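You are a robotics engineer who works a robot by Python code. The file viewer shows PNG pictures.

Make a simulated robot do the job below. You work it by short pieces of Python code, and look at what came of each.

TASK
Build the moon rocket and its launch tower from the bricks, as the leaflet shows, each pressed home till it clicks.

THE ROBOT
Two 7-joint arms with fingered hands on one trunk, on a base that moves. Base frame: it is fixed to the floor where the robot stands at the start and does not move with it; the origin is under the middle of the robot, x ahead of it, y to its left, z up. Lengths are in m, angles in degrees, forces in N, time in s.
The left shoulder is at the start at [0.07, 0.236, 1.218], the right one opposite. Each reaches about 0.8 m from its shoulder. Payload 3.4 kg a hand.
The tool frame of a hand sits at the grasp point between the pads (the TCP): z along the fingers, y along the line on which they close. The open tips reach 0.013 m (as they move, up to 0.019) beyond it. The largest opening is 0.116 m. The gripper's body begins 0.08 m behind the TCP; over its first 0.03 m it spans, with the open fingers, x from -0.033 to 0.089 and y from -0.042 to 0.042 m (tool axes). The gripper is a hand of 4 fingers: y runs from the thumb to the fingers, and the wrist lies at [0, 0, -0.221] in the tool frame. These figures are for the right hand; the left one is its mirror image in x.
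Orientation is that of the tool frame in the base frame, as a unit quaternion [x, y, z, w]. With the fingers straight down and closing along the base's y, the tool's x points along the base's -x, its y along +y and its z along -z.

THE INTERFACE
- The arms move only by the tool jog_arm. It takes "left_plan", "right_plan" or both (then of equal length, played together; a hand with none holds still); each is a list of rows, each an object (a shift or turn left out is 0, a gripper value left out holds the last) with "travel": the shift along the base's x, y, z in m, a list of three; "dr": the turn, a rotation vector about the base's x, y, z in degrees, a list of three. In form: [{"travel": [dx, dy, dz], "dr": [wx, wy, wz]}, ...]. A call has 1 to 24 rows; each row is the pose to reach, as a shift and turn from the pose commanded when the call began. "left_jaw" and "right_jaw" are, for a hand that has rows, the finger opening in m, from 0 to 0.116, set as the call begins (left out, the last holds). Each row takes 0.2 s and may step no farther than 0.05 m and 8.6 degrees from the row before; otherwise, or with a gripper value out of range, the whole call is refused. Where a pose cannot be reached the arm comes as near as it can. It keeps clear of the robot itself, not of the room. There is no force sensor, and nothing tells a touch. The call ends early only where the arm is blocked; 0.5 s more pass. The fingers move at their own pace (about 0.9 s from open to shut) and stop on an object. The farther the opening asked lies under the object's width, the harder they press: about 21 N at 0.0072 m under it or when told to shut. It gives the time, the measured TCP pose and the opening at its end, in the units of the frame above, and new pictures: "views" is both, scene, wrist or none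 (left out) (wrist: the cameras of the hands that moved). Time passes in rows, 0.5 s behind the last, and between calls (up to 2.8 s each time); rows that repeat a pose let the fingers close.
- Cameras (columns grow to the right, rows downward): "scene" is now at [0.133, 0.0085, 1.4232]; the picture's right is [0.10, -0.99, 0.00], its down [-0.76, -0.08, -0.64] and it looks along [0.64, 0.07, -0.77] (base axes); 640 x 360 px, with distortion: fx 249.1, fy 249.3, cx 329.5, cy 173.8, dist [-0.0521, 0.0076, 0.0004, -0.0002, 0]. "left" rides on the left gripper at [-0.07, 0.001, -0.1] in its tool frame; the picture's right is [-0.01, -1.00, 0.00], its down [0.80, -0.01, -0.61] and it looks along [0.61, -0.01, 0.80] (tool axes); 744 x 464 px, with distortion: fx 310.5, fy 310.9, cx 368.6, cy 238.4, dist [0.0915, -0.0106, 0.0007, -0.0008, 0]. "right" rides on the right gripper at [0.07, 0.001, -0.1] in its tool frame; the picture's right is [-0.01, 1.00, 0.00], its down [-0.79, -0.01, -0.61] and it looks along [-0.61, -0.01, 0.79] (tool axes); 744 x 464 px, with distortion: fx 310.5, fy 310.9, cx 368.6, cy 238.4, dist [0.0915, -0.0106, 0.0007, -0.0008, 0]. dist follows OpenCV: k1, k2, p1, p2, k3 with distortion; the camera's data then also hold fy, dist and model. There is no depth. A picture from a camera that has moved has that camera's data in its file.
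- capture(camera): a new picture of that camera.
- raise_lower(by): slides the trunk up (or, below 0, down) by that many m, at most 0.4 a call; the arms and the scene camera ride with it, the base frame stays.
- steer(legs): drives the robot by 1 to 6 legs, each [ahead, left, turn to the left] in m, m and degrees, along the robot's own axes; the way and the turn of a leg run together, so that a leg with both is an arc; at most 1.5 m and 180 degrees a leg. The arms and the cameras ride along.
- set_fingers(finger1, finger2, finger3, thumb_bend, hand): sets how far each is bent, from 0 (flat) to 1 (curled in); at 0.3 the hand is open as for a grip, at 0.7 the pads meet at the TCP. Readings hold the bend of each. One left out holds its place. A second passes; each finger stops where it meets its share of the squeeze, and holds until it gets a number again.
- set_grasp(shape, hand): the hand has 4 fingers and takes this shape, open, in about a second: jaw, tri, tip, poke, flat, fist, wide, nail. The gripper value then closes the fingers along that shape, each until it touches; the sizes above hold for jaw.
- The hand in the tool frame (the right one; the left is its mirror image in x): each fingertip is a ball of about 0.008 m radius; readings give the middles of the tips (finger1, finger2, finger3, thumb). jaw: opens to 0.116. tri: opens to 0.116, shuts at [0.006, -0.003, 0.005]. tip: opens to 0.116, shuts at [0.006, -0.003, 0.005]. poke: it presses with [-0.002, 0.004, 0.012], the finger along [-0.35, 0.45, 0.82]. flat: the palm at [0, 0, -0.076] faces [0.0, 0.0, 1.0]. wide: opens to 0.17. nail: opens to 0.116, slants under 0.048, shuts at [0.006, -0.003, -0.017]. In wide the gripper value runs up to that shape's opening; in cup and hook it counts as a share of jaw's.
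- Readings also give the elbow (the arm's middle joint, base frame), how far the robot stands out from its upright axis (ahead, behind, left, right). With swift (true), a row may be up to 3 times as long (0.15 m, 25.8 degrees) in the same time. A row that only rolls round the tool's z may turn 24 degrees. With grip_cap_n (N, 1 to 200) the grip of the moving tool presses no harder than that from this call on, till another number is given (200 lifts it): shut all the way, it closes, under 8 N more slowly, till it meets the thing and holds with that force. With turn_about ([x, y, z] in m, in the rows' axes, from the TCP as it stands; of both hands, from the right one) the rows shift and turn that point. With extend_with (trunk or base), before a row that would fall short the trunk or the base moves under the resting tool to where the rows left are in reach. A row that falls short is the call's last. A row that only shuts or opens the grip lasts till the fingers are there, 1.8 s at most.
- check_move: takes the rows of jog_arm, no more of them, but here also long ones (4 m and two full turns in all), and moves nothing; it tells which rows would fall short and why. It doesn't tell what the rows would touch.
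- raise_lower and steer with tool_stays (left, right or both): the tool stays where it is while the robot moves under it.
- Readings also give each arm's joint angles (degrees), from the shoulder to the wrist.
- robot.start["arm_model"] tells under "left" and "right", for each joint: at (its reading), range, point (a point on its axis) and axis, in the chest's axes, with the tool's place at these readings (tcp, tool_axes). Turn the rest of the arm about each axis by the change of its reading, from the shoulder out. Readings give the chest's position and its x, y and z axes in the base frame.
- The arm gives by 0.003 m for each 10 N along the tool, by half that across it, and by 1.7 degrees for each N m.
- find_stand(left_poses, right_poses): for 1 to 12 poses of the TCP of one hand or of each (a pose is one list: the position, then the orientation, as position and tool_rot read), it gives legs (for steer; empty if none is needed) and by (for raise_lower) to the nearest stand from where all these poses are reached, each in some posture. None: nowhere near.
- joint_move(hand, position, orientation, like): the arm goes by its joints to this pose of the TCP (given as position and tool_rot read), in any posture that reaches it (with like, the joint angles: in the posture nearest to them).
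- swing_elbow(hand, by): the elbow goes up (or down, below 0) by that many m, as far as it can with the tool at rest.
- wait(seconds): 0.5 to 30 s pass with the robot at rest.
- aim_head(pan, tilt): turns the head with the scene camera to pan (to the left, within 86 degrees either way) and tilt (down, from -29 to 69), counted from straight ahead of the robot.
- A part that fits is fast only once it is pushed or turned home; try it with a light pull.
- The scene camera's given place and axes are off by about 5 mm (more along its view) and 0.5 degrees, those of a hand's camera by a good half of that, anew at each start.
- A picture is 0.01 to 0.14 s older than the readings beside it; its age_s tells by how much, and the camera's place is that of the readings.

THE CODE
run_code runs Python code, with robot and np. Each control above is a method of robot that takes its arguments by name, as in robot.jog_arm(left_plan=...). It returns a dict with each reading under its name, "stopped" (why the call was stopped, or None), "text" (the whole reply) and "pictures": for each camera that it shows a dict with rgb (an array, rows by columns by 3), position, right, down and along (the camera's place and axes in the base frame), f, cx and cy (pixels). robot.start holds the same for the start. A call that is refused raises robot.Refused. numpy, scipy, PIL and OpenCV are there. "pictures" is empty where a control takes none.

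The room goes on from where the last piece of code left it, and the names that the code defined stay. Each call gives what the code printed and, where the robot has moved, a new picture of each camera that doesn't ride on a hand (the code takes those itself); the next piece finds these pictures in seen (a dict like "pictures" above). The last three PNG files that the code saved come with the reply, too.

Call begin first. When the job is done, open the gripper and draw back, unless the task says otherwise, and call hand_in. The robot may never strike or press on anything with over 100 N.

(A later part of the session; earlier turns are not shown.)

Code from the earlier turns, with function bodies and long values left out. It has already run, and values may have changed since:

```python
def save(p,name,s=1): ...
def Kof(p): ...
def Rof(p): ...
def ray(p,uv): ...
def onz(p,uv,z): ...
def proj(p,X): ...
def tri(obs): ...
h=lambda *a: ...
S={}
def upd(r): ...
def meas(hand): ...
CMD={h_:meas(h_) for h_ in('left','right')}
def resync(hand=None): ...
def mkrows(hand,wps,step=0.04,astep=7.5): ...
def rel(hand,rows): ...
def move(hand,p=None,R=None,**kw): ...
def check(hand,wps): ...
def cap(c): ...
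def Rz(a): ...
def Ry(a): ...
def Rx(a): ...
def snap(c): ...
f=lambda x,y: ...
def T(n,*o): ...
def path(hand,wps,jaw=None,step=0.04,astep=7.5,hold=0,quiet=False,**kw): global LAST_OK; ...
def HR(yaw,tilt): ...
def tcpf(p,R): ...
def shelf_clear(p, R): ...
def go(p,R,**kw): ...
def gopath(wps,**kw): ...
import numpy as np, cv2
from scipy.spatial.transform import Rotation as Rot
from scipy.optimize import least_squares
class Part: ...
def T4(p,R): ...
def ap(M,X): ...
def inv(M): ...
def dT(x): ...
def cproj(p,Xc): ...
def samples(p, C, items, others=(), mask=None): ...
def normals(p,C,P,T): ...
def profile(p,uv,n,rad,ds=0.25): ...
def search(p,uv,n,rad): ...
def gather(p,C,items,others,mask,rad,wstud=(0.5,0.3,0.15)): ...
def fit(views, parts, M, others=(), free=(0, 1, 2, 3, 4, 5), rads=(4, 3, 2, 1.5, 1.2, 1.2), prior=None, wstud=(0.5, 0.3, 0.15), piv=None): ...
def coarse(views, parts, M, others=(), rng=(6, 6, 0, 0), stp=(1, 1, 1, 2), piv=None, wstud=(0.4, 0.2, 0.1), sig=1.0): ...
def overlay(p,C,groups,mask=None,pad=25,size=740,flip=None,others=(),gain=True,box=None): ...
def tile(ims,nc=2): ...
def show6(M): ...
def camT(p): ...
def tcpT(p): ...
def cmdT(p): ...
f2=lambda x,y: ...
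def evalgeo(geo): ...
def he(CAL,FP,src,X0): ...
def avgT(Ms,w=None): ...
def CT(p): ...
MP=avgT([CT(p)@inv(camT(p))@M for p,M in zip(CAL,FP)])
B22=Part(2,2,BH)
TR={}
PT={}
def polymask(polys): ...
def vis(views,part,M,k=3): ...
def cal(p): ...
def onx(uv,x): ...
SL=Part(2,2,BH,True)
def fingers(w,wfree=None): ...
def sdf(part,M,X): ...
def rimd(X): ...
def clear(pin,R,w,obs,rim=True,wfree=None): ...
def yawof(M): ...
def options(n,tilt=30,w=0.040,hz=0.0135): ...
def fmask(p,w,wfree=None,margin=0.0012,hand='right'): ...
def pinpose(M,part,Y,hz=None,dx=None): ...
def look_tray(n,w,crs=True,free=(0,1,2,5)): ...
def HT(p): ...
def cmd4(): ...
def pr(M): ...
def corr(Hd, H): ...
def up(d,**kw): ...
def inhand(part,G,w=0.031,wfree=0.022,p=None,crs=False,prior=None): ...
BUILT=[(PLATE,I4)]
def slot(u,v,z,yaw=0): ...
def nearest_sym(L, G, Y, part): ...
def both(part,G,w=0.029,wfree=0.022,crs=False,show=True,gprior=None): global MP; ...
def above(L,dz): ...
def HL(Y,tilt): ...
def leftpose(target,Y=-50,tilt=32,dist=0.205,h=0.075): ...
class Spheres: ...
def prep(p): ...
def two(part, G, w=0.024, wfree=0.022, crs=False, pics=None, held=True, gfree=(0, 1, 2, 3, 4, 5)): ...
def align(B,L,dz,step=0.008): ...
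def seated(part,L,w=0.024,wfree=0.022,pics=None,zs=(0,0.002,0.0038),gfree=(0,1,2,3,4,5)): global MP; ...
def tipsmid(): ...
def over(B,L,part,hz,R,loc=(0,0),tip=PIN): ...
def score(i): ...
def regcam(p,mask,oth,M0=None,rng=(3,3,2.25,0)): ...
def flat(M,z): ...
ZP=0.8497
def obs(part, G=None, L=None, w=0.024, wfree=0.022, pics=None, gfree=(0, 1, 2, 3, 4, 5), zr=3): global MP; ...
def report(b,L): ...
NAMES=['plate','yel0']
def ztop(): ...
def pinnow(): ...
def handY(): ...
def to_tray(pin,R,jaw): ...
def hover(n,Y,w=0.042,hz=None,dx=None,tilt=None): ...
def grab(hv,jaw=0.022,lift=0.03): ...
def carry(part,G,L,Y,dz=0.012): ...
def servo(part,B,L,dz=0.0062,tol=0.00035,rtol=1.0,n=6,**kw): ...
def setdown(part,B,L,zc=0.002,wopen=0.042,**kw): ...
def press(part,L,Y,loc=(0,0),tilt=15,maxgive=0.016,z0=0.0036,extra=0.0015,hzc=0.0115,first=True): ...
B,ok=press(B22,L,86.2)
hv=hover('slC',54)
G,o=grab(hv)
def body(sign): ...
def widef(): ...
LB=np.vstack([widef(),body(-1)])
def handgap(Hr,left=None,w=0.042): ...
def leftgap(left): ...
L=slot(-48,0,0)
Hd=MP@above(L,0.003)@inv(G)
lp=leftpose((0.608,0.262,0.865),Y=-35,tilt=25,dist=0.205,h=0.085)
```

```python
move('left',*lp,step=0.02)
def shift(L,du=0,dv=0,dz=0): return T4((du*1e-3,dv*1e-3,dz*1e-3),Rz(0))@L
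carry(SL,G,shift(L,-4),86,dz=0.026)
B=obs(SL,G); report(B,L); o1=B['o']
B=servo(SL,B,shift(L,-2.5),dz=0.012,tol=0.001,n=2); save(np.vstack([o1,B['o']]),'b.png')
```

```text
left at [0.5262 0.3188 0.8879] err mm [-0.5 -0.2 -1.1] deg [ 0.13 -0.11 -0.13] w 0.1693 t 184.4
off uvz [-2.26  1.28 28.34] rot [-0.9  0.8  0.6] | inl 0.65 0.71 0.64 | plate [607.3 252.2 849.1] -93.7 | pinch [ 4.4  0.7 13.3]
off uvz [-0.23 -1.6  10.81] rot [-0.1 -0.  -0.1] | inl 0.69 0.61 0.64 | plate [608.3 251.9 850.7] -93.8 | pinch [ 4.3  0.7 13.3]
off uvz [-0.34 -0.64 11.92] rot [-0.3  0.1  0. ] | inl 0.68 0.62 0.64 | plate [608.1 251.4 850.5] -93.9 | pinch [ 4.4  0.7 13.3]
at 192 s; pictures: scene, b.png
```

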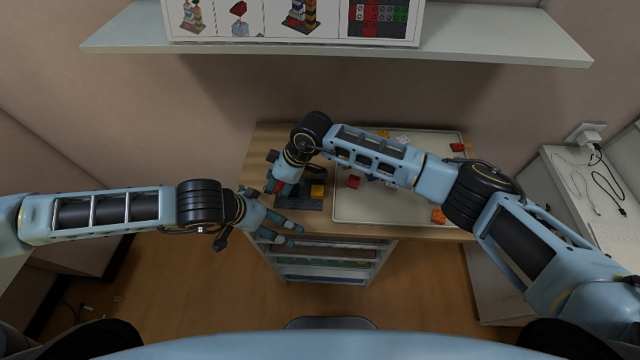

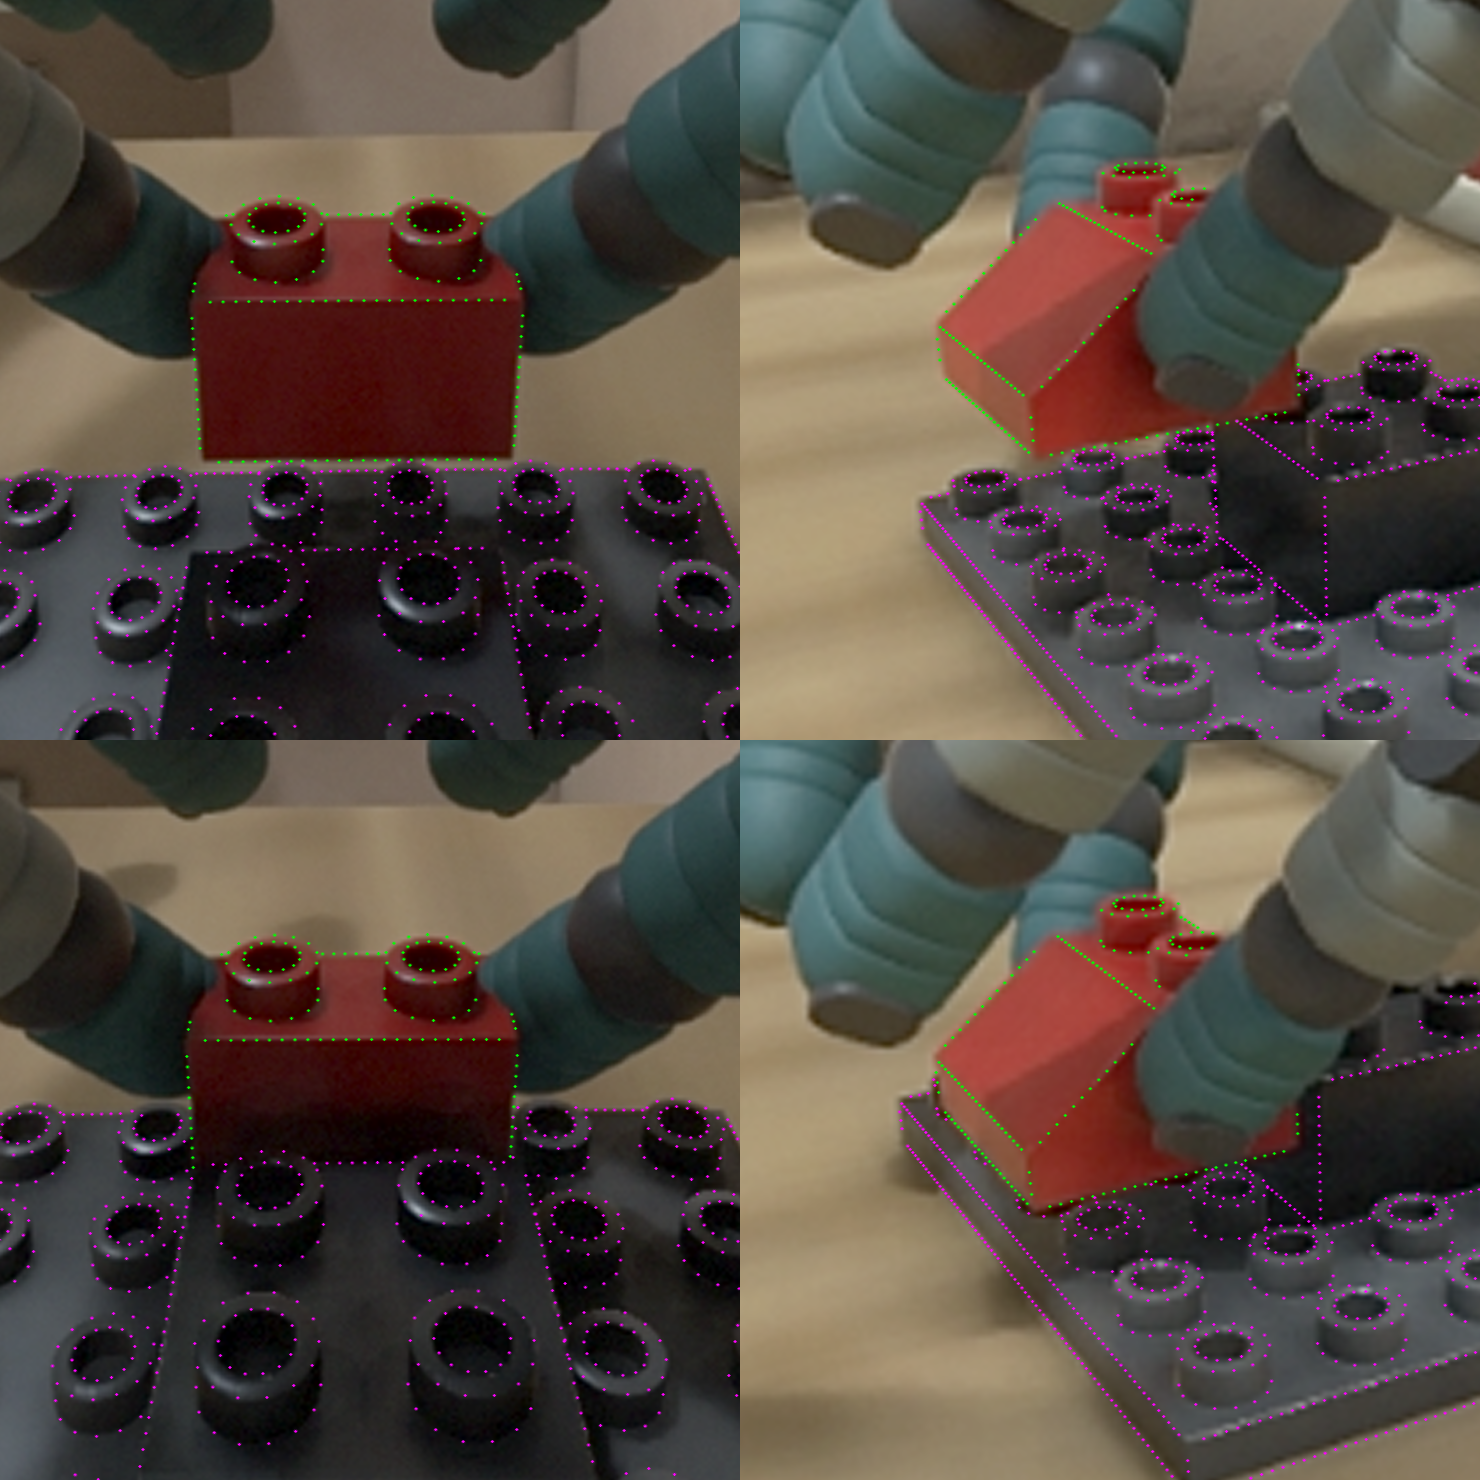

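```python
B=servo(SL,B,L); o1=B['o']
B,ok=setdown(SL,B,L); print(ok); save(np.vstack([o1,B['o']]),'b.png')
```

```text
off uvz [-0.15  0.29  6.51] rot [ 0.6 -0.2 -0.2] | inl 0.71 0.62 0.65 | plate [608.3 252.1 850.2] -93.9 | pinch [ 4.4  0.6 13.5]
off uvz [-0.15  0.29  6.51] rot [ 0.6 -0.2 -0.2] | inl 0.71 0.62 0.65 | plate [608.3 252.1 850.2] -93.9 | pinch [ 4.4  0.6 13.5]
off uvz [-0.1  -0.04  3.73] rot [0.1 0.6 0. ] | inl 0.69 0.59 0.64 | plate [607.2 251.8 850.6] -93.9 | pinch [ 4.2  0.6 12.5]
off uvz [0.4  0.45 3.52] rot [ 0.7 -0.7 -0.7] | inl 0.56 0.67 0.64 | plate [608.  251.5 849.5] -93.9 | pinch [ 5.5  0.6 41.1]
True
at 196 s; pictures: scene, b.png
```

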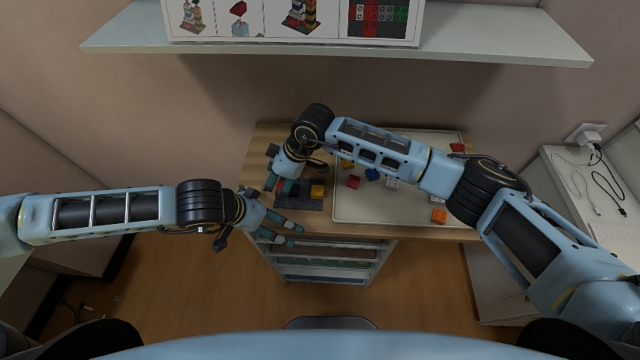

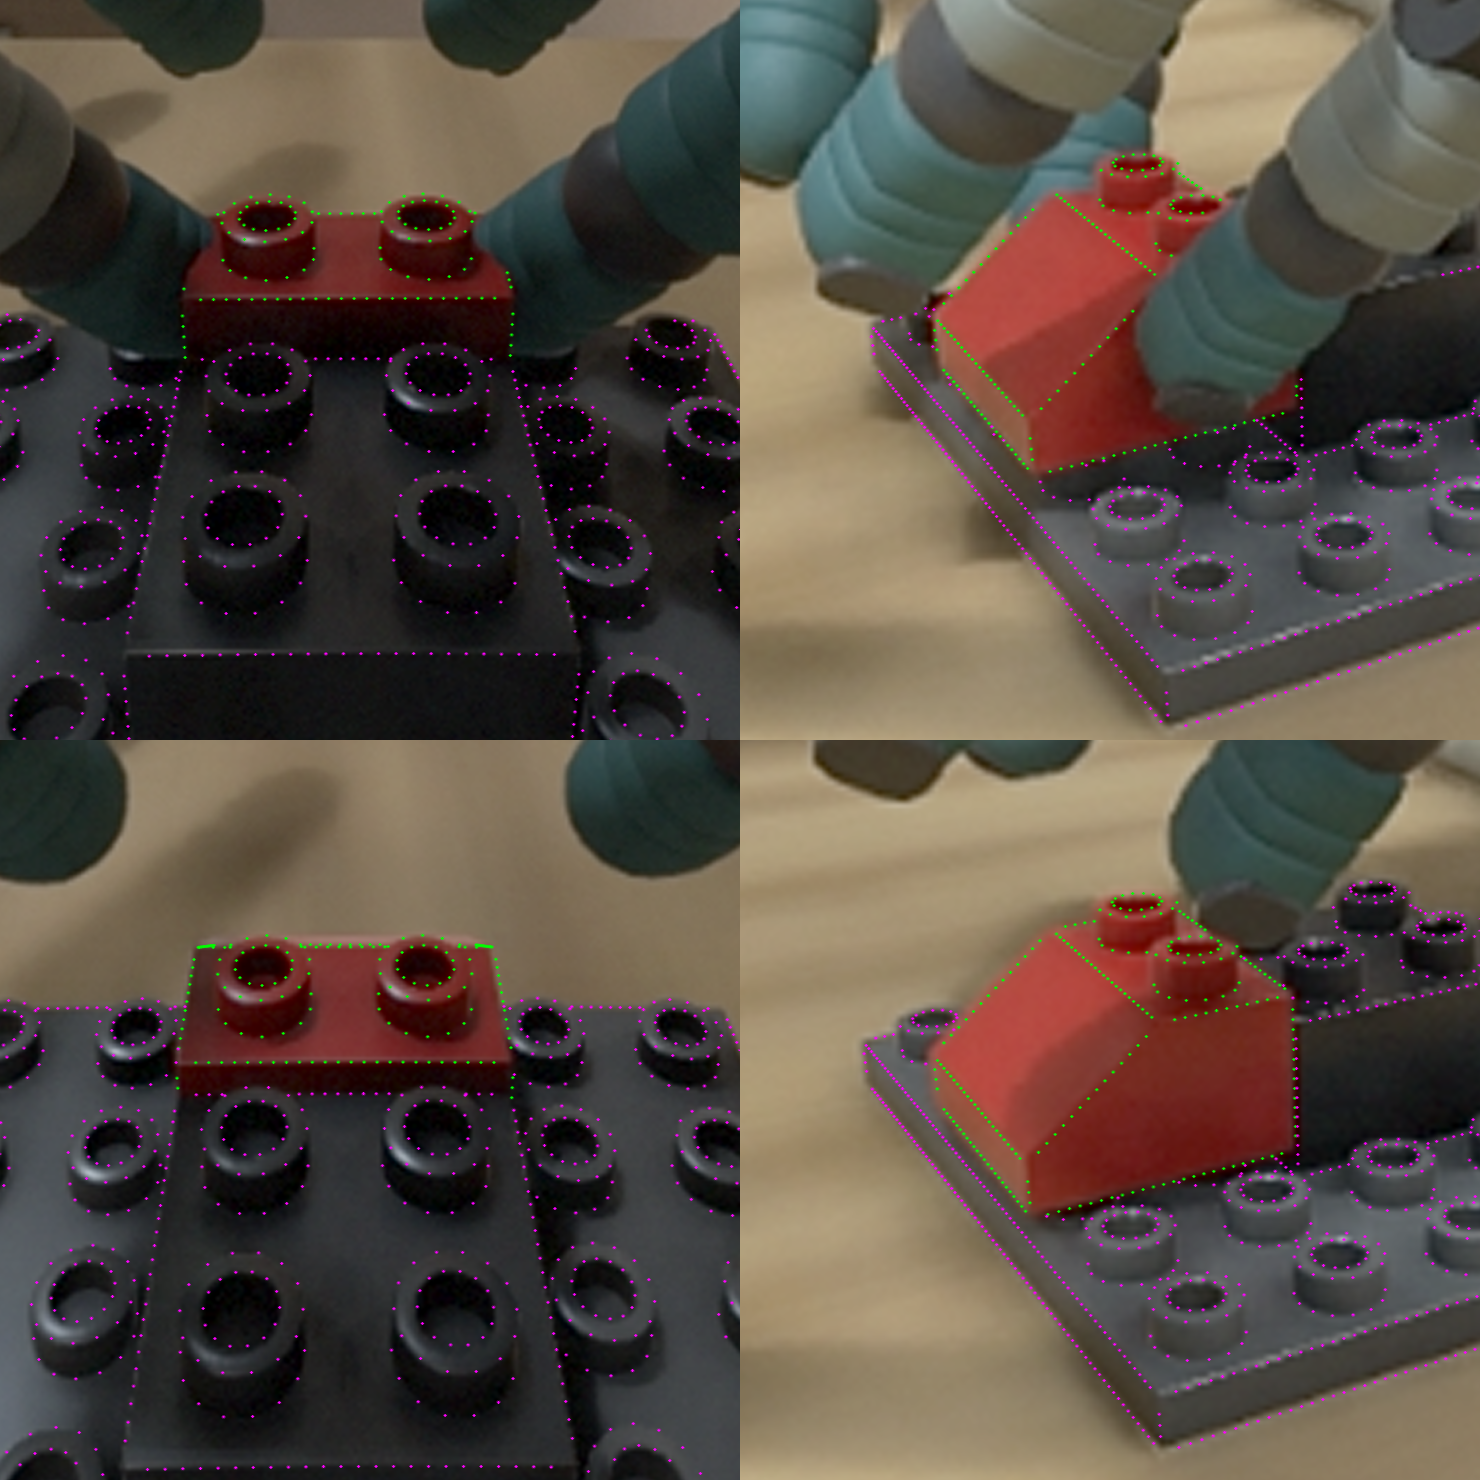

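```python
print(handgap(T4(tcpf(ap(MP@L,np.array([[0.005,0,0.03]]))[0],HR(86,15)),HR(86,15)),w=0))
B,ok=press(SL,L,86.1,loc=(0.005,0),hzc=0.0125); print(ok); save(B['o'],'b.png')
```

```text
0.026720994072043387
off uvz [-0.24 -0.1   3.81] rot [-0.3  1.1 -0.1] | inl 0.69 0.65 0.65 | plate [607.6 251.3 850. ] -94.0 | pinch [ 5.2  0.  38.3]
off uvz [-0.29 -0.06  3.84] rot [0.1 1.1 0.2] | inl 0.67 0.67 0.64 | plate [608.2 251.9 850.1] -94.0 | pinch [ 3.9  0.2 35.4]
off uvz [-0.2  -0.08  3.83] rot [-0.2  0.9 -0.1] | inl 0.74 0.65 0.64 | plate [607.8 252.3 849.6] -93.9 | pinch [ 4.9  0.3 34.6]
 dep 8 give [-1.1 -0.5  4.2] off uvz [-0.27  0.22  1.72] rot [ 3.2  2.2 -0.1] | inl 0.67 0.63 0.62 | plate [607.6 252.5 850.2] -94.0 | pinch [ 4.7  0.9 32.9]
 dep 12 give [ 0.3 -0.2  6.9] off uvz [-0.19  0.37  0.35] rot [ 0.7  0.6 -0.6] | inl 0.65 0.61 0.64 | plate [608.4 252.2 849.5] -93.9 | pinch [ 4.9 -0.2 33. ]
off uvz [-0.31  0.06  0.31] rot [ 0.2  0.6 -0.3] | inl 0.67 0.66 0.66 | plate [607.4 251.9 849.6] -94.0 | pinch [ 5.5  0.7 57.2]
True
at 205 s; pictures: scene, b.png
```

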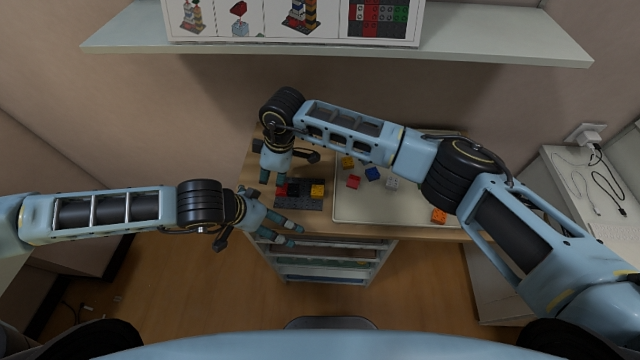

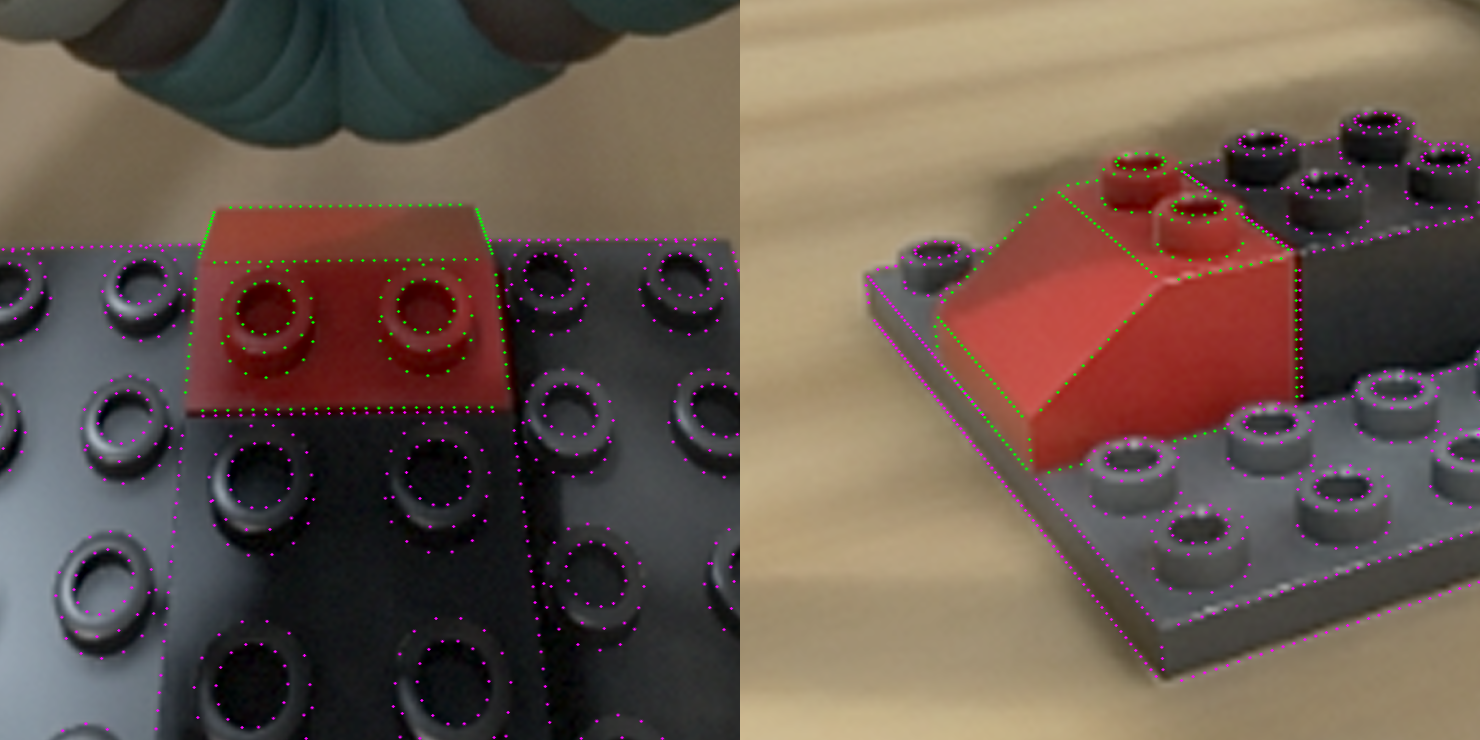

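```python
import inspect
def press(part,L,Y,loc=(0,0),tilt=15,maxgive=0.016,z0=0.0036,mingive=0.0105,hzc=0.0115,steps=(0.006,0.005,0.003,0.002,0.002,0.002,0.002,0.002,0.002,0.002)):
    R=HR(Y,tilt); cl=dict(w=-0.005,wfree=-0.005)
    pt=ap(MP@L,np.array([[loc[0],loc[1],part.h+z0+hzc+0.007]]))[0]
    pz=max(pinnow()[2],pt[2])
    hg=handgap(T4(tcpf(pt,R),R),w=0); assert hg>0.008,hg
    gopath([((pt[0],pt[1],pz),R)],jaw=0.0,hold=2,quiet=True); upd(robot.wait(seconds=0.8))
    go(pt,R,quiet=True,hold=1)
    for k in range(3):
        B=obs(part,L=L,**cl); d,rv=report(B,L)
        a,b=over(B,L,part,part.h+z0+hzc+0.003,R,loc,tipsmid()); e=a-CMD['right'][0]
        if np.linalg.norm(e[:2])<0.0007 and k>0: break
        move('right',a,b,quiet=True,hold=1)
    g0=np.array(S['right_position'])-CMD['right'][0]; a0=a.copy(); a0[:2]=CMD['right'][0][:2]
    fw=R.apply([0,0,1]); comp=np.array([fw[0],fw[1],0])*0.15*abs(fw[2])/(0.3*fw[2]**2+0.15*(1-fw[2]**2))*0.6
    dep=0.003; done=False
    for stp in steps:
        dep+=stp; give_est=max(0,dep-0.003-z0/2)
        move('right',a0+[0,0,-dep]+comp*give_est,quiet=True,step=0.003,hold=1)
        give=(np.array(S['right_position'])-CMD['right'][0]-g0)
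        B=obs(part,L=L,**cl); print(' dep %.0f give'%(dep*1e3),np.round(give*1e3,1),end=' '); d,rv=report(B,L)
        if d[2]<0.0007 and np.abs(rv[:2]).max()<1.6 and give[2]>mingive: done=True; break
        if give[2]>maxgive or np.abs(d[:2]).max()>0.003: break
    move('right',a0+[0,0,0.002],quiet=True,step=0.006); up(0.014,quiet=True)
    B=obs(part,L=L,**cl); d,rv=report(B,L)
    return B,bool(done and d[2]<0.0006)
B,ok=press(SL,L,86.1,loc=(0.005,0),hzc=0.0135,z0=0); print(ok); o1=B['o']
BUILT.append((SL,L)); NAMES.append('slL')
hv=hover('slB',-22,w=0.040); save(o1,'a.png'); save(hv['o'],'b.png')
```

```text
off uvz [-0.22  0.34  0.32] rot [ 0.8  0.6 -0.4] | inl 0.64 0.62 0.66 | plate [608.3 252.2 850. ] -94.0 | pinch [ 5.5  0.4 39.9]
off uvz [-0.33 -0.04  0.48] rot [-0.1  0.7 -0.1] | inl 0.65 0.61 0.65 | plate [608.  251.6 850.1] -94.0 | pinch [ 4.4  0.1 35.7]
 dep 9 give [ 1.6 -1.7  6.1] off uvz [-0.21  0.28  0.34] rot [ 0.6  0.5 -0.4] | inl 0.68 0.61 0.64 | plate [608.8 251.9 849.9] -94.0 | pinch [ 5.2 -0.  32.9]
 dep 14 give [ 1.2 -2.  10.8] off uvz [-0.2   0.35  0.31] rot [ 0.5  0.6 -0.5] | inl 0.68 0.62 0.64 | plate [609.4 251.5 850.3] -93.9 | pinch [ 5.1 -0.4 32.6]
off uvz [-0.27  0.16  0.3 ] rot [0.5 0.7 0.1] | inl 0.67 0.65 0.65 | plate [609.  252.  849.8] -94.0 | pinch [ 4.2  0.9 51.2]
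True
slB p(mm) [638.84 106.84 852.27] rpy [  0.     0.   -21.01] moved [ 2.3 -0.6 -2.5] rms 0.25 inl 0.68
clear (np.float64(-1.6), 'blue')
at 217 s; pictures: scene, a.png, b.png
```

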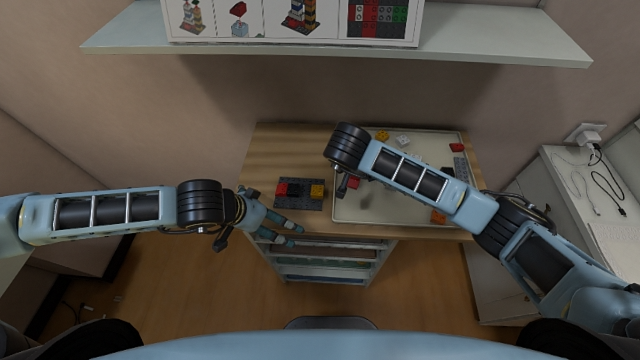

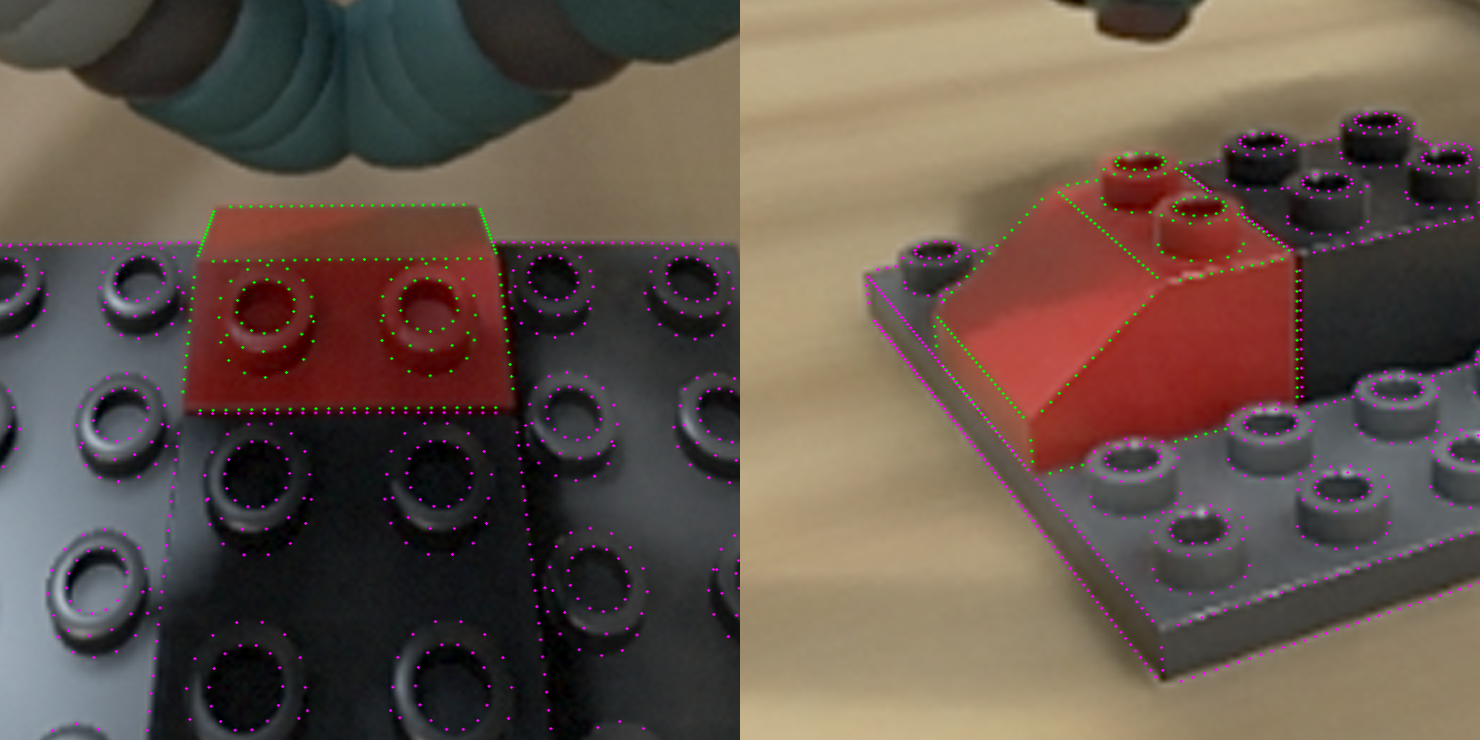

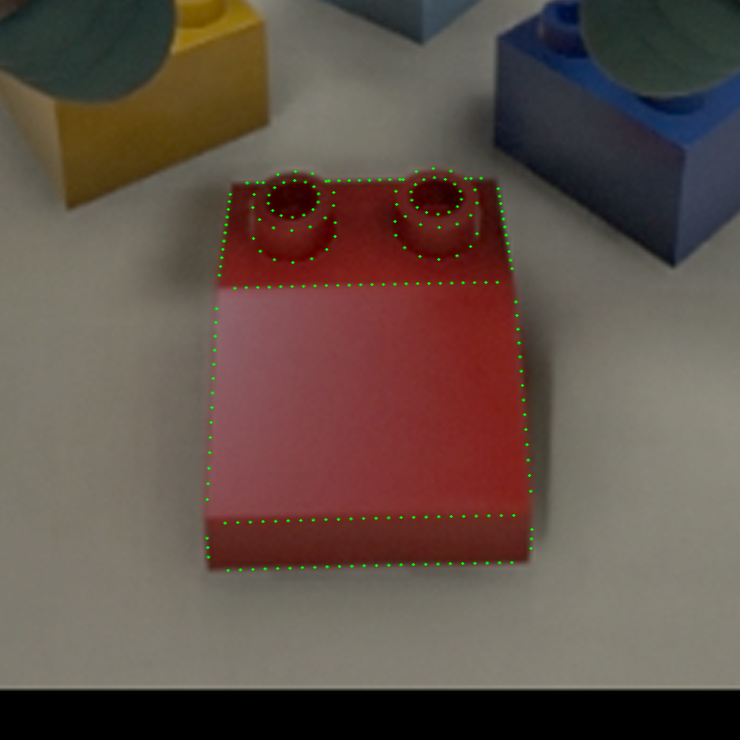

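```python
def reopt(hv,**kw):
    hv=dict(hv,**kw); n=hv['n']; hv['pin'],hv['Y']=pinpose(TR[n],PT[n],hv['Y'],hv['hz'],hv['dx']); hv['R']=HR(hv['Y'],hv['tilt'])
    print(kw,clear(hv['pin'],hv['R'],hv['w'],{k:(PT[k],TR[k]) for k in TR if k!=n})); return hv
for kw in[dict(tilt=33),dict(tilt=36,hz=0.013),dict(tilt=36,hz=0.013,dx=0.003)]: h2=reopt(hv,**kw)
G,o=grab(h2); save(o,'b.png')
```

```text
{'tilt': 33} (np.float64(0.2), 'blue')
{'tilt': 36, 'hz': 0.013} (np.float64(3.0), 'blue')
{'tilt': 36, 'hz': 0.013, 'dx': 0.003} (np.float64(3.3), 'blue')
['right hand out of reach, approached as far as the arm can: row 1 (row 1: joint 5, 7 at its end (1 is at the shoulder); short by 0.01 m and 5.0 degrees)', "right joints allow a turn about the tool's z of: [0.0, -360.0]"]
Traceback (most recent call last):
  File "code52", line 6, in <module>
    G,o=grab(h2); save(o,'b.png')
        ~~~~^^^^
  File "code42", line 28, in grab
    a,b=corr(T4(tcpf(pin,R),R),HT(p)); path('right',[(a+[0,0,0.022],b),(a+[0,0,0.012],b,0.01)],quiet=True)
                                       ~~~~^^^^^^^^^^^^^^^^^^^^^^^^^^^^^^^^^^^^^^^^^^^^^^^^^^^^^^^^^^^^^^^
  File "code14", line 18, in path
    if not LAST_OK: raise RuntimeError('move fell short or was stopped')
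                    ^^^^^^^^^^^^^^^^^^^^^^^^^^^^^^^^^^^^^^^^^^^^^^^^^^^^
RuntimeError: move fell short or was stopped
at 218 s; pictures: scene
```

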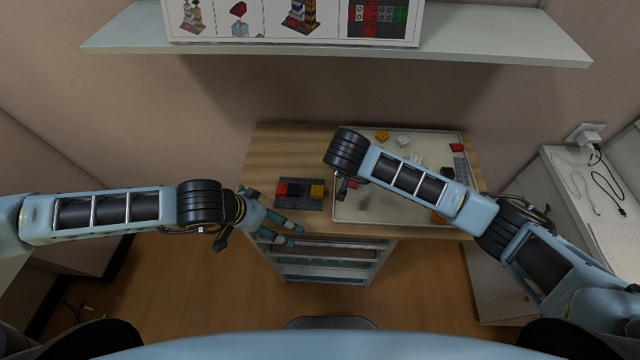

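```python
print(S['right_joint angles'],S['right_elbow'],S['chest position'],pinnow(),handY())
AM=robot.start['arm_model']
def fk(hand,q):
    m=AM[hand]; M=np.eye(4); pts=[]
    for i in range(7):
        ax=np.array(m['axis'][i]); ax/=np.linalg.norm(ax); pt=np.array(m['point'][i]); R=Rot.from_rotvec(ax*np.radians(q[i]-m['at'][i]))
        pts.append(ap(M,pt[None])[0]); M=M@T4(pt-R.apply(pt),R)
    Ch=T4(S['chest position'],np.array(S['chest axes']).T)
    return Ch@M@T4(m['tcp'],Rot.from_matrix(np.array(m['tool_axes']).T)),ap(Ch,np.array(pts))
print(show6(fk('right',S['right_joint angles'])[0]),show6(T4(*meas('right'))))
def ik(hand,p,R,q0=None,dz=0):
    q0=np.array(S[hand+'_joint angles'] if q0 is None else q0,float); rg=np.array(AM[hand]['range']); p=np.array(p)-[0,0,dz]
    def res(q):
        M,_=fk(hand,q); mid=(q-rg.mean(1))/(np.diff(rg,axis=1)[:,0]/2)
        return np.r_[(M[:3,3]-p)*1e3,(Rot.from_matrix(M[:3,:3])*R.inv()).as_rotvec(degrees=True)*3,mid**6*1.0]
    s=least_squares(res,np.clip(q0,rg[:,0]+1,rg[:,1]-1),bounds=(rg[:,0],rg[:,1]))
    return np.round(s.x).astype(int),round(float(np.linalg.norm(s.fun[:6])),1),np.round(fk(hand,s.x)[1][3]+[0,0,dz],2)
for nm,pin,Y in[('slB',h2['pin'],-21),('front',(0.58,0.27,0.87),-4),('back',(0.64,0.266,0.87),-4)]:
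    for tl in(15,25,30,36):
        print(nm,tl,ik('right',tcpf(pin,HR(Y,tl)),HR(Y,tl)))
```

```text
[44.7, 19.1, -65.1, 102.4, -163.3, 101.2, 173.3] [0.4158, -0.1319, 1.0489] [0.1504, 0.1707, 1.2318] [0.6419 0.1044 0.8972] -21.53643777087612
p(mm) [651.18  99.17 913.29] rpy [179.87  31.73 158.47] p(mm) [654.5  99.4 911.4] rpy [179.87  31.64 158.39]
slB 15 (array([  45,   17,  -59,   89, -148,   97,  165]), 0.0, array([ 0.42, -0.12,  1.05]))
slB 25 (array([  44,   18,  -64,   95, -158,   96,  171]), 0.0, array([ 0.41, -0.13,  1.05]))
slB 30 (array([  42,   18,  -65,   97, -164,   96,  172]), 0.9, array([ 0.41, -0.13,  1.04]))
slB 36 (array([  44,   20,  -68,   99, -164,   95,  172]), 15.2, array([ 0.41, -0.13,  1.05]))
front 15 (array([  52,   -5,  -73,   77, -147,   94,  166]), 0.0, array([ 0.43, -0.01,  1.07]))
front 25 (array([  50,   -4,  -78,   84, -157,   94,  172]), 0.0, array([ 0.43, -0.02,  1.06]))
front 30 (array([  47,   -4,  -78,   86, -164,   95,  172]), 0.9, array([ 0.42, -0.02,  1.05]))
front 36 (array([  49,   -3,  -81,   87, -164,   94,  172]), 14.7, array([ 0.43, -0.02,  1.06]))
back 15 (array([  61,   -8,  -77,   61, -137,   85,  161]), 0.0, array([0.45, 0.  , 1.11]))
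back 25 (array([  57,   -6,  -79,   71, -150,   86,  167]), 0.0, array([ 0.45, -0.01,  1.09]))
back 30 (array([  56,   -4,  -81,   74, -155,   86,  170]), 0.0, array([ 0.45, -0.02,  1.09]))
back 36 (array([  53,   -4,  -81,   77, -164,   87,  172]), 0.7, array([ 0.44, -0.02,  1.07]))
at 218 s; pictures: none, as the robot has not moved
```

```python
qf=np.array(S['right_joint angles'])+[0,0,0,0,180,0,-180]; qf[5]*=-1
for nm,pin,Y,tl in[('slB',h2['pin'],-21,36),('front',(0.58,0.27,0.87),-4,33),('back',(0.64,0.266,0.87),-4,33),('core',(0.608,0.266,0.87),86,30),('press',(0.608,0.266,0.89),86,15),('top',(0.608,0.266,1.03),86,30),('presstop',(0.608,0.266,1.03),86,15),('tower',(0.605,0.2,0.9),86,30),('far',(0.805,0.01,0.866),41,30),('yl',(0.70,0.12,0.866),102,30),('blue',(0.663,0.055,0.866),109,30),('lblue',(0.72,0.068,0.866),119,30),('or',(0.532,-0.1,0.866),-23,30),('slD',(0.766,-0.2,0.866),5,30),('slE',(0.563,-0.2,0.866),21,30)]:
    print(nm,ik('right',tcpf(pin,HR(Y,tl)),HR(Y,tl),qf),ik('right',tcpf(pin,HR(Y,tl)),HR(Y,tl))[:2])
Rf=HR(35,25); pf=np.array([0.50,-0.02,1.0])
qa=ik('right',pf,Rf)[0]; qb=qa+[0,0,0,0,180,0,-180]; qb[5]*=-1; print(qa,qb)
for t in np.linspace(0,1,7):
    M,pts=fk('right',qa*(1-t)+qb*t); print(np.round(M[:3,3],2),np.round(pts[5],2),np.round(ap(M,np.array([[0.09,0,-0.1]]))[0],2))
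```

```text
slB (array([  74,   21, -104,  100,   37,  -85,   21]), 0.0, array([ 0.47, -0.14,  1.15])) (array([  44,   20,  -68,   99, -164,   95,  172]), 15.2)
front (array([  69,   -3, -100,   87,   37,  -87,   12]), 0.0, array([ 0.47, -0.02,  1.13])) (array([  48,   -3,  -80,   87, -164,   95,  172]), 7.8)
back (array([ 66,  -4, -94,  76,  34, -81,   1]), 0.0, array([ 0.46, -0.02,  1.12])) (array([  55,   -4,  -82,   76, -159,   86,  172]), 0.0)
core (array([  63,   13,  -84,   81,   75,  -57, -112]), 0.0, array([ 0.46, -0.1 ,  1.11])) (array([  67,   13,  -89,   81, -101,   54,   69]), 0.0)
press (array([  73,    3,  -90,   73,   78,  -70, -106]), 0.0, array([ 0.48, -0.05,  1.15])) (array([  75,    3,  -92,   73, -100,   68,   74]), 0.0)
top (array([  84,   16,  -82,   90,   91,  -67, -104]), 0.0, array([ 0.49, -0.11,  1.21])) (array([ 86,  16, -85,  90, -87,  64,  76]), 0.0)
presstop (array([  94,    4,  -91,   78,   98,  -75, -103]), 0.0, array([ 0.49, -0.06,  1.25])) (array([ 96,   4, -93,  78, -80,  74,  77]), 0.0)
tower (array([  65,   27,  -82,   94,   79,  -60, -113]), 0.0, array([ 0.45, -0.16,  1.13])) (array([ 68,  27, -86,  94, -99,  58,  68]), 0.0)
far (array([  65,   27,  -73,   55,   78,  -52, -108]), 0.0, array([ 0.45, -0.16,  1.13])) (array([ 69,  27, -83,  55, -95,  48,  73]), 0.0)
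yl (array([  62,   18,  -69,   57,   91,  -74, -163]), 0.0, array([ 0.46, -0.13,  1.12])) (array([ 69,  20, -83,  57, -77,  68,  17]), 0.0)
blue (array([  57,   31,  -66,   71,   91,  -79, -169]), 0.0, array([ 0.43, -0.19,  1.11])) (array([ 68,  34, -85,  71, -74,  70,  10]), 0.0)
lblue (array([  65,   22,  -72,   57,   90,  -79, -172]), 33.9, array([ 0.46, -0.14,  1.13])) (array([ 74,   9, -92,  27, -64,  81, -17]), 0.0)
or (array([ 48,  72, -83, 135,  26, -77,   6]), 0.0, array([ 0.3 , -0.32,  1.16])) (array([  -4,   55,  -27,  135, -164,   86,  163]), 0.0)
slD (array([ 53,  52, -62,  72,  63, -52, -76]), 0.0, array([ 0.38, -0.27,  1.13])) (array([  68,   55,  -86,   72, -108,   44,  108]), 0.0)
slE (array([ 14,  94, -48, 118,  67, -29, -74]), 0.0, array([ 0.24, -0.34,  1.23])) (array([  33,   93,  -66,  118, -113,   31,  105]), 0.0)
[ 120   80 -128  144 -102   61  120] [ 120   80 -128  144   78  -61  -60]
[ 0.51 -0.02  1.  ] [ 0.45 -0.08  1.2 ] [ 0.41 -0.1   1.06]
[0.47 0.08 1.04] [ 0.45 -0.08  1.2 ] [ 0.41 -0.04  1.06]
[0.49 0.13 1.12] [ 0.45 -0.08  1.2 ] [0.43 0.01 1.08]
[0.55 0.12 1.17] [ 0.45 -0.08  1.2 ] [0.47 0.03 1.1 ]
[0.61 0.07 1.14] [ 0.45 -0.08  1.2 ] [0.5  0.01 1.09]
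[0.6  0.01 1.06] [ 0.45 -0.08  1.2 ] [ 0.48 -0.05  1.06]
[ 0.51 -0.02  1.  ] [ 0.45 -0.08  1.2 ] [ 0.41 -0.1   1.06]
at 218 s; pictures: none, as the robot has not moved
```

```python
resync('right'); up(0.05)
def flipwrist():
    Rf=HR(30,15); pf=np.array([0.51,0.0,0.99])
    path('right',[(CMD['right'][0]*[0,0,1]+[0.57,0.03,0],Rf),(pf,Rf)])
    qa=np.array(S['right_joint angles']); sg=1 if qa[5]>0 else -1
    qb=qa+np.array([0,0,0,0,180,0,-180])*sg; qb[5]*=-1; print(qa,qb)
    for t in np.linspace(0,1,5):
        M,pts=fk('right',qa*(1-t)+qb*t); print(np.round(M[:3,3],2),end=' '); assert M[0,3]<0.63 or M[2,3]<1.12
    r=upd(robot.joint_move(hand='right',position=[float(x) for x in pf],orientation=[float(x) for x in Rf.as_quat()],like=[float(x) for x in qb]))
    CMD['right']=(pf,Rf); print(S['right_joint angles'],S['right_position'],S['right_tool_rot'],S['chest position'],S['left_position'])
flipwrist()
```

```text
right at [0.6539 0.1011 0.9619] err mm [-0.6  1.7  0.5] deg [0.07 0.13 0.26] w 0.04 t 218.6
right at [0.51   0.0003 0.9927] err mm [0.  0.3 2.7] deg [-0.12 -0.03  0.27] w 0.04 t 221.1
[  37.8   59.8  -43.1  142.2 -115.4   95.8  127.5] [ 37.8  59.8 -43.1 142.2  64.6 -95.8 -52.5]
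[0.51 0.   0.99] [0.43 0.18 1.12] [0.53 0.17 1.27] [0.64 0.08 1.16] Traceback (most recent call last):
  File "code55", line 12, in <module>
    flipwrist()
    ~~~~~~~~~^^
  File "code55", line 9, in flipwrist
    M,pts=fk('right',qa*(1-t)+qb*t); print(np.round(M[:3,3],2),end=' '); assert M[0,3]<0.63 or M[2,3]<1.12
                                                                                ^^^^^^^^^^^^^^^^^^^^^^^^^^
AssertionError
at 221 s; pictures: scene
```

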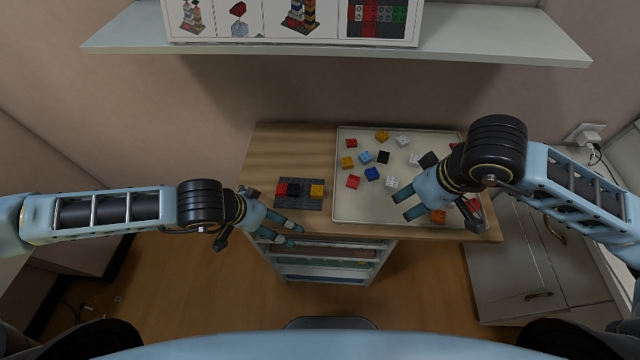

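```python
def sweep(qa):
    qa=np.array(qa,float); sg=1 if qa[5]>0 else -1; qb=qa+np.array([0,0,0,0,180,0,-180])*sg; qb[5]*=-1
    A=np.vstack([fingers(0.04),body(1)]); sc=9; zmin=9; hg=9
    for t in np.linspace(0,1,15):
        M,_=fk('right',qa*(1-t)+qb*t); X=ap(M,A[:,:3]); xf=0.648+(X[:,1]+0.265)*0.062
        sc=min(sc,(np.hypot(np.maximum(xf-X[:,0],0),np.maximum(1.205-X[:,2],0))-A[:,3]).min()); zmin=min(zmin,(X[:,2]-A[:,3]).min()); hg=min(hg,handgap(M))
    return qb,round(sc,3),round(zmin,3),round(hg,3)
for pf,Y,tl in[((0.55,0.0,1.02),60,50),((0.55,0.03,1.03),65,60),((0.55,-0.05,1.0),45,45),((0.55,0.05,1.04),70,70)]:
    q=ik('right',pf,HR(Y,tl)); print(pf,Y,tl,q,sweep(q[0]))
```

```text
(0.55, 0.0, 1.02) 60 50 (array([ 47,  92, -63, 136, -80,  31,  63]), 0.0, array([ 0.24, -0.34,  1.23])) (array([  47.,   92.,  -63.,  136.,  100.,  -31., -117.]), np.float64(0.053), np.float64(0.993), np.float64(0.226))
(0.55, 0.03, 1.03) 65 60 (array([ 42,  89, -62, 134, -62,  24,  41]), 0.0, array([ 0.25, -0.34,  1.22])) (array([  42.,   89.,  -62.,  134.,  118.,  -24., -139.]), np.float64(0.076), np.float64(0.995), np.float64(0.209))
(0.55, -0.05, 1.0) 45 45 (array([  46,   99,  -66,  140, -100,   28,   88]), 0.0, array([ 0.21, -0.34,  1.25])) (array([ 46.,  99., -66., 140.,  80., -28., -92.]), np.float64(0.087), np.float64(0.974), np.float64(0.238))
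(0.55, 0.05, 1.04) 70 70 (array([ 34,  85, -57, 130, -35,  23,   9]), 0.0, array([ 0.26, -0.34,  1.2 ])) (array([  34.,   85.,  -57.,  130.,  145.,  -23., -171.]), np.float64(0.087), np.float64(0.98), np.float64(0.197))
at 221 s; pictures: none, as the robot has not moved
```

```python
def flipwrist():
    Rf=HR(45,45); pf=np.array([0.55,-0.05,1.0])
    move('right',pf,Rf)
    qb,sc_,zm,hg=sweep(S['right_joint angles']); print(S['right_joint angles'],qb,sc_,zm,hg); assert sc_>0.04 and zm>0.93
    r=upd(robot.joint_move(hand='right',position=[float(x) for x in pf],orientation=[float(x) for x in Rf.as_quat()],like=[float(x) for x in qb]))
    CMD['right']=(pf,Rf); print(S['right_joint angles'],S['right_position'],S['right_tool_rot'],S['chest position'],S['left_position'])
flipwrist()
```

```text
['right hand out of reach, approached as far as the arm can: row 2 (row 2: joint 4 at its end (1 is at the shoulder); short by 0.005 m and 4.0 degrees)', "right joints allow a turn about the tool's z of: [80.0, -290.0]"]
right at [ 0.5237 -0.0138  0.9944] err mm [0. 0. 0.] deg [0. 0. 0.] w 0.0403 t 222.1
Traceback (most recent call last):
  File "code57", line 8, in <module>
    flipwrist()
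    ~~~~~~~~~^^
  File "code57", line 4, in flipwrist
    move('right',pf,Rf)
    ~~~~^^^^^^^^^^^^^^^
  File "code4", line 40, in move
    def move(hand,p=None,R=None,**kw): return path(hand,[(p,R)],**kw)
                                              ~~~~^^^^^^^^^^^^^^^^^^^
  File "code14", line 18, in path
    if not LAST_OK: raise RuntimeError('move fell short or was stopped')
                    ^^^^^^^^^^^^^^^^^^^^^^^^^^^^^^^^^^^^^^^^^^^^^^^^^^^^
RuntimeError: move fell short or was stopped
at 222 s; pictures: scene
```

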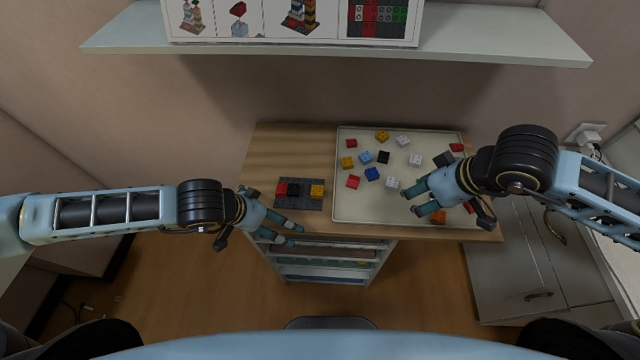

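```python
def flipwrist():
    Rf=HR(48,48); pf=np.array([0.58,-0.03,0.985])
    path('right',[(pf,None),(pf,Rf)])
    qb,sc_,zm,hg=sweep(S['right_joint angles']); print(S['right_joint angles'],qb,sc_,zm,hg); assert sc_>0.03 and zm>0.93
    r=upd(robot.joint_move(hand='right',position=[float(x) for x in pf],orientation=[float(x) for x in Rf.as_quat()],like=[float(x) for x in qb]))
    CMD['right']=(pf,Rf); print(S['right_joint angles'],S['right_position'],S['right_tool_rot'],S['chest position'],S['left_position'])
flipwrist()
```

```text
right at [ 0.5794 -0.0323  0.9842] err mm [-0.6 -2.3 -0.8] deg [ 0.19 -0.22 -0.05] w 0.0403 t 223.9
[13.6, 90.8, -35.7, 133.4, -100.8, 25.3, 84.4] [ 13.6  90.8 -35.7 133.4  79.2 -25.3 -95.6] 0.099 0.959 0.228
[14.9, 90.3, -36.7, 133.5, 78.8, -26.0, -95.1] [0.58, -0.0296, 0.9848] [-0.37, 0.835, 0.166, 0.373] [0.1508, 0.17, 1.2331] [0.5271, 0.3195, 0.8891]
at 228 s; pictures: scene
```

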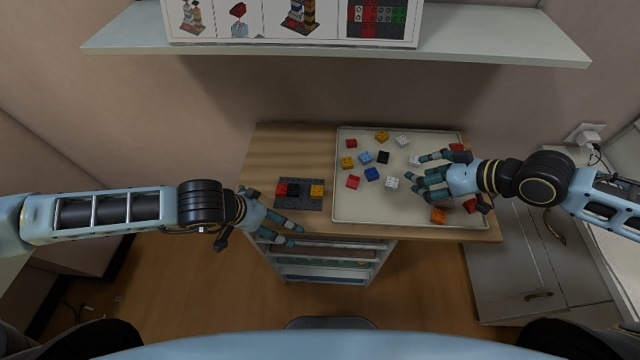

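```python
go((0.60,0.03,0.95),HR(25,35))
hv=hover('slB',-22,w=0.040,hz=0.013,dx=0.003,tilt=35); print(S['right_joint angles'])
G,o=grab(hv); save(tile([hv['o'],o]),'b.png')
```

```text
right at [0.6121 0.0364 0.9643] err mm [ 0.6  1.  -0.7] deg [-0.12  0.07 -0.1 ] w 0.0403 t 229.3
slB p(mm) [639.3  107.08 853.81] rpy [  0.     0.   -21.28] moved [0.5 0.2 1.5] rms 0.17 inl 0.82
clear (np.float64(4.1), 'blue')
[35.0, 14.3, -56.8, 103.6, 2.8, -102.7, -15.3]
slB p(mm) [638.49 108.29 853.55] rpy [  0.     0.   -21.58] moved [-0.8  1.2 -0.3] rms 0.21 inl 0.75
slB p(mm) [637.99 107.36 853.98] rpy [  0.     0.   -21.65] moved [-0.5 -0.9  0.4] rms 0.2 inl 0.76
slB p(mm) [638.65 107.64 854.29] rpy [  0.     0.   -21.74] moved [0.7 0.3 0.3] rms 0.23 inl 0.72
[[0.019, 0.0204, 0.0045], [-0.0188, 0.017, 0.0053], [-0.0187, -0.018, 0.004], [0.0181, -0.0191, 0.0056]] 0.0203
in hand: pinch in brick [ 2.43 -0.86 14.01] world p(mm) [639.59 109.84 883.72] rpy [  0.28   1.6  -21.53] rms 0.35 inl 0.51 sd [0.35 0.07 0.21 0.68 0.65 0.55]
at 239 s; pictures: scene, b.png
```

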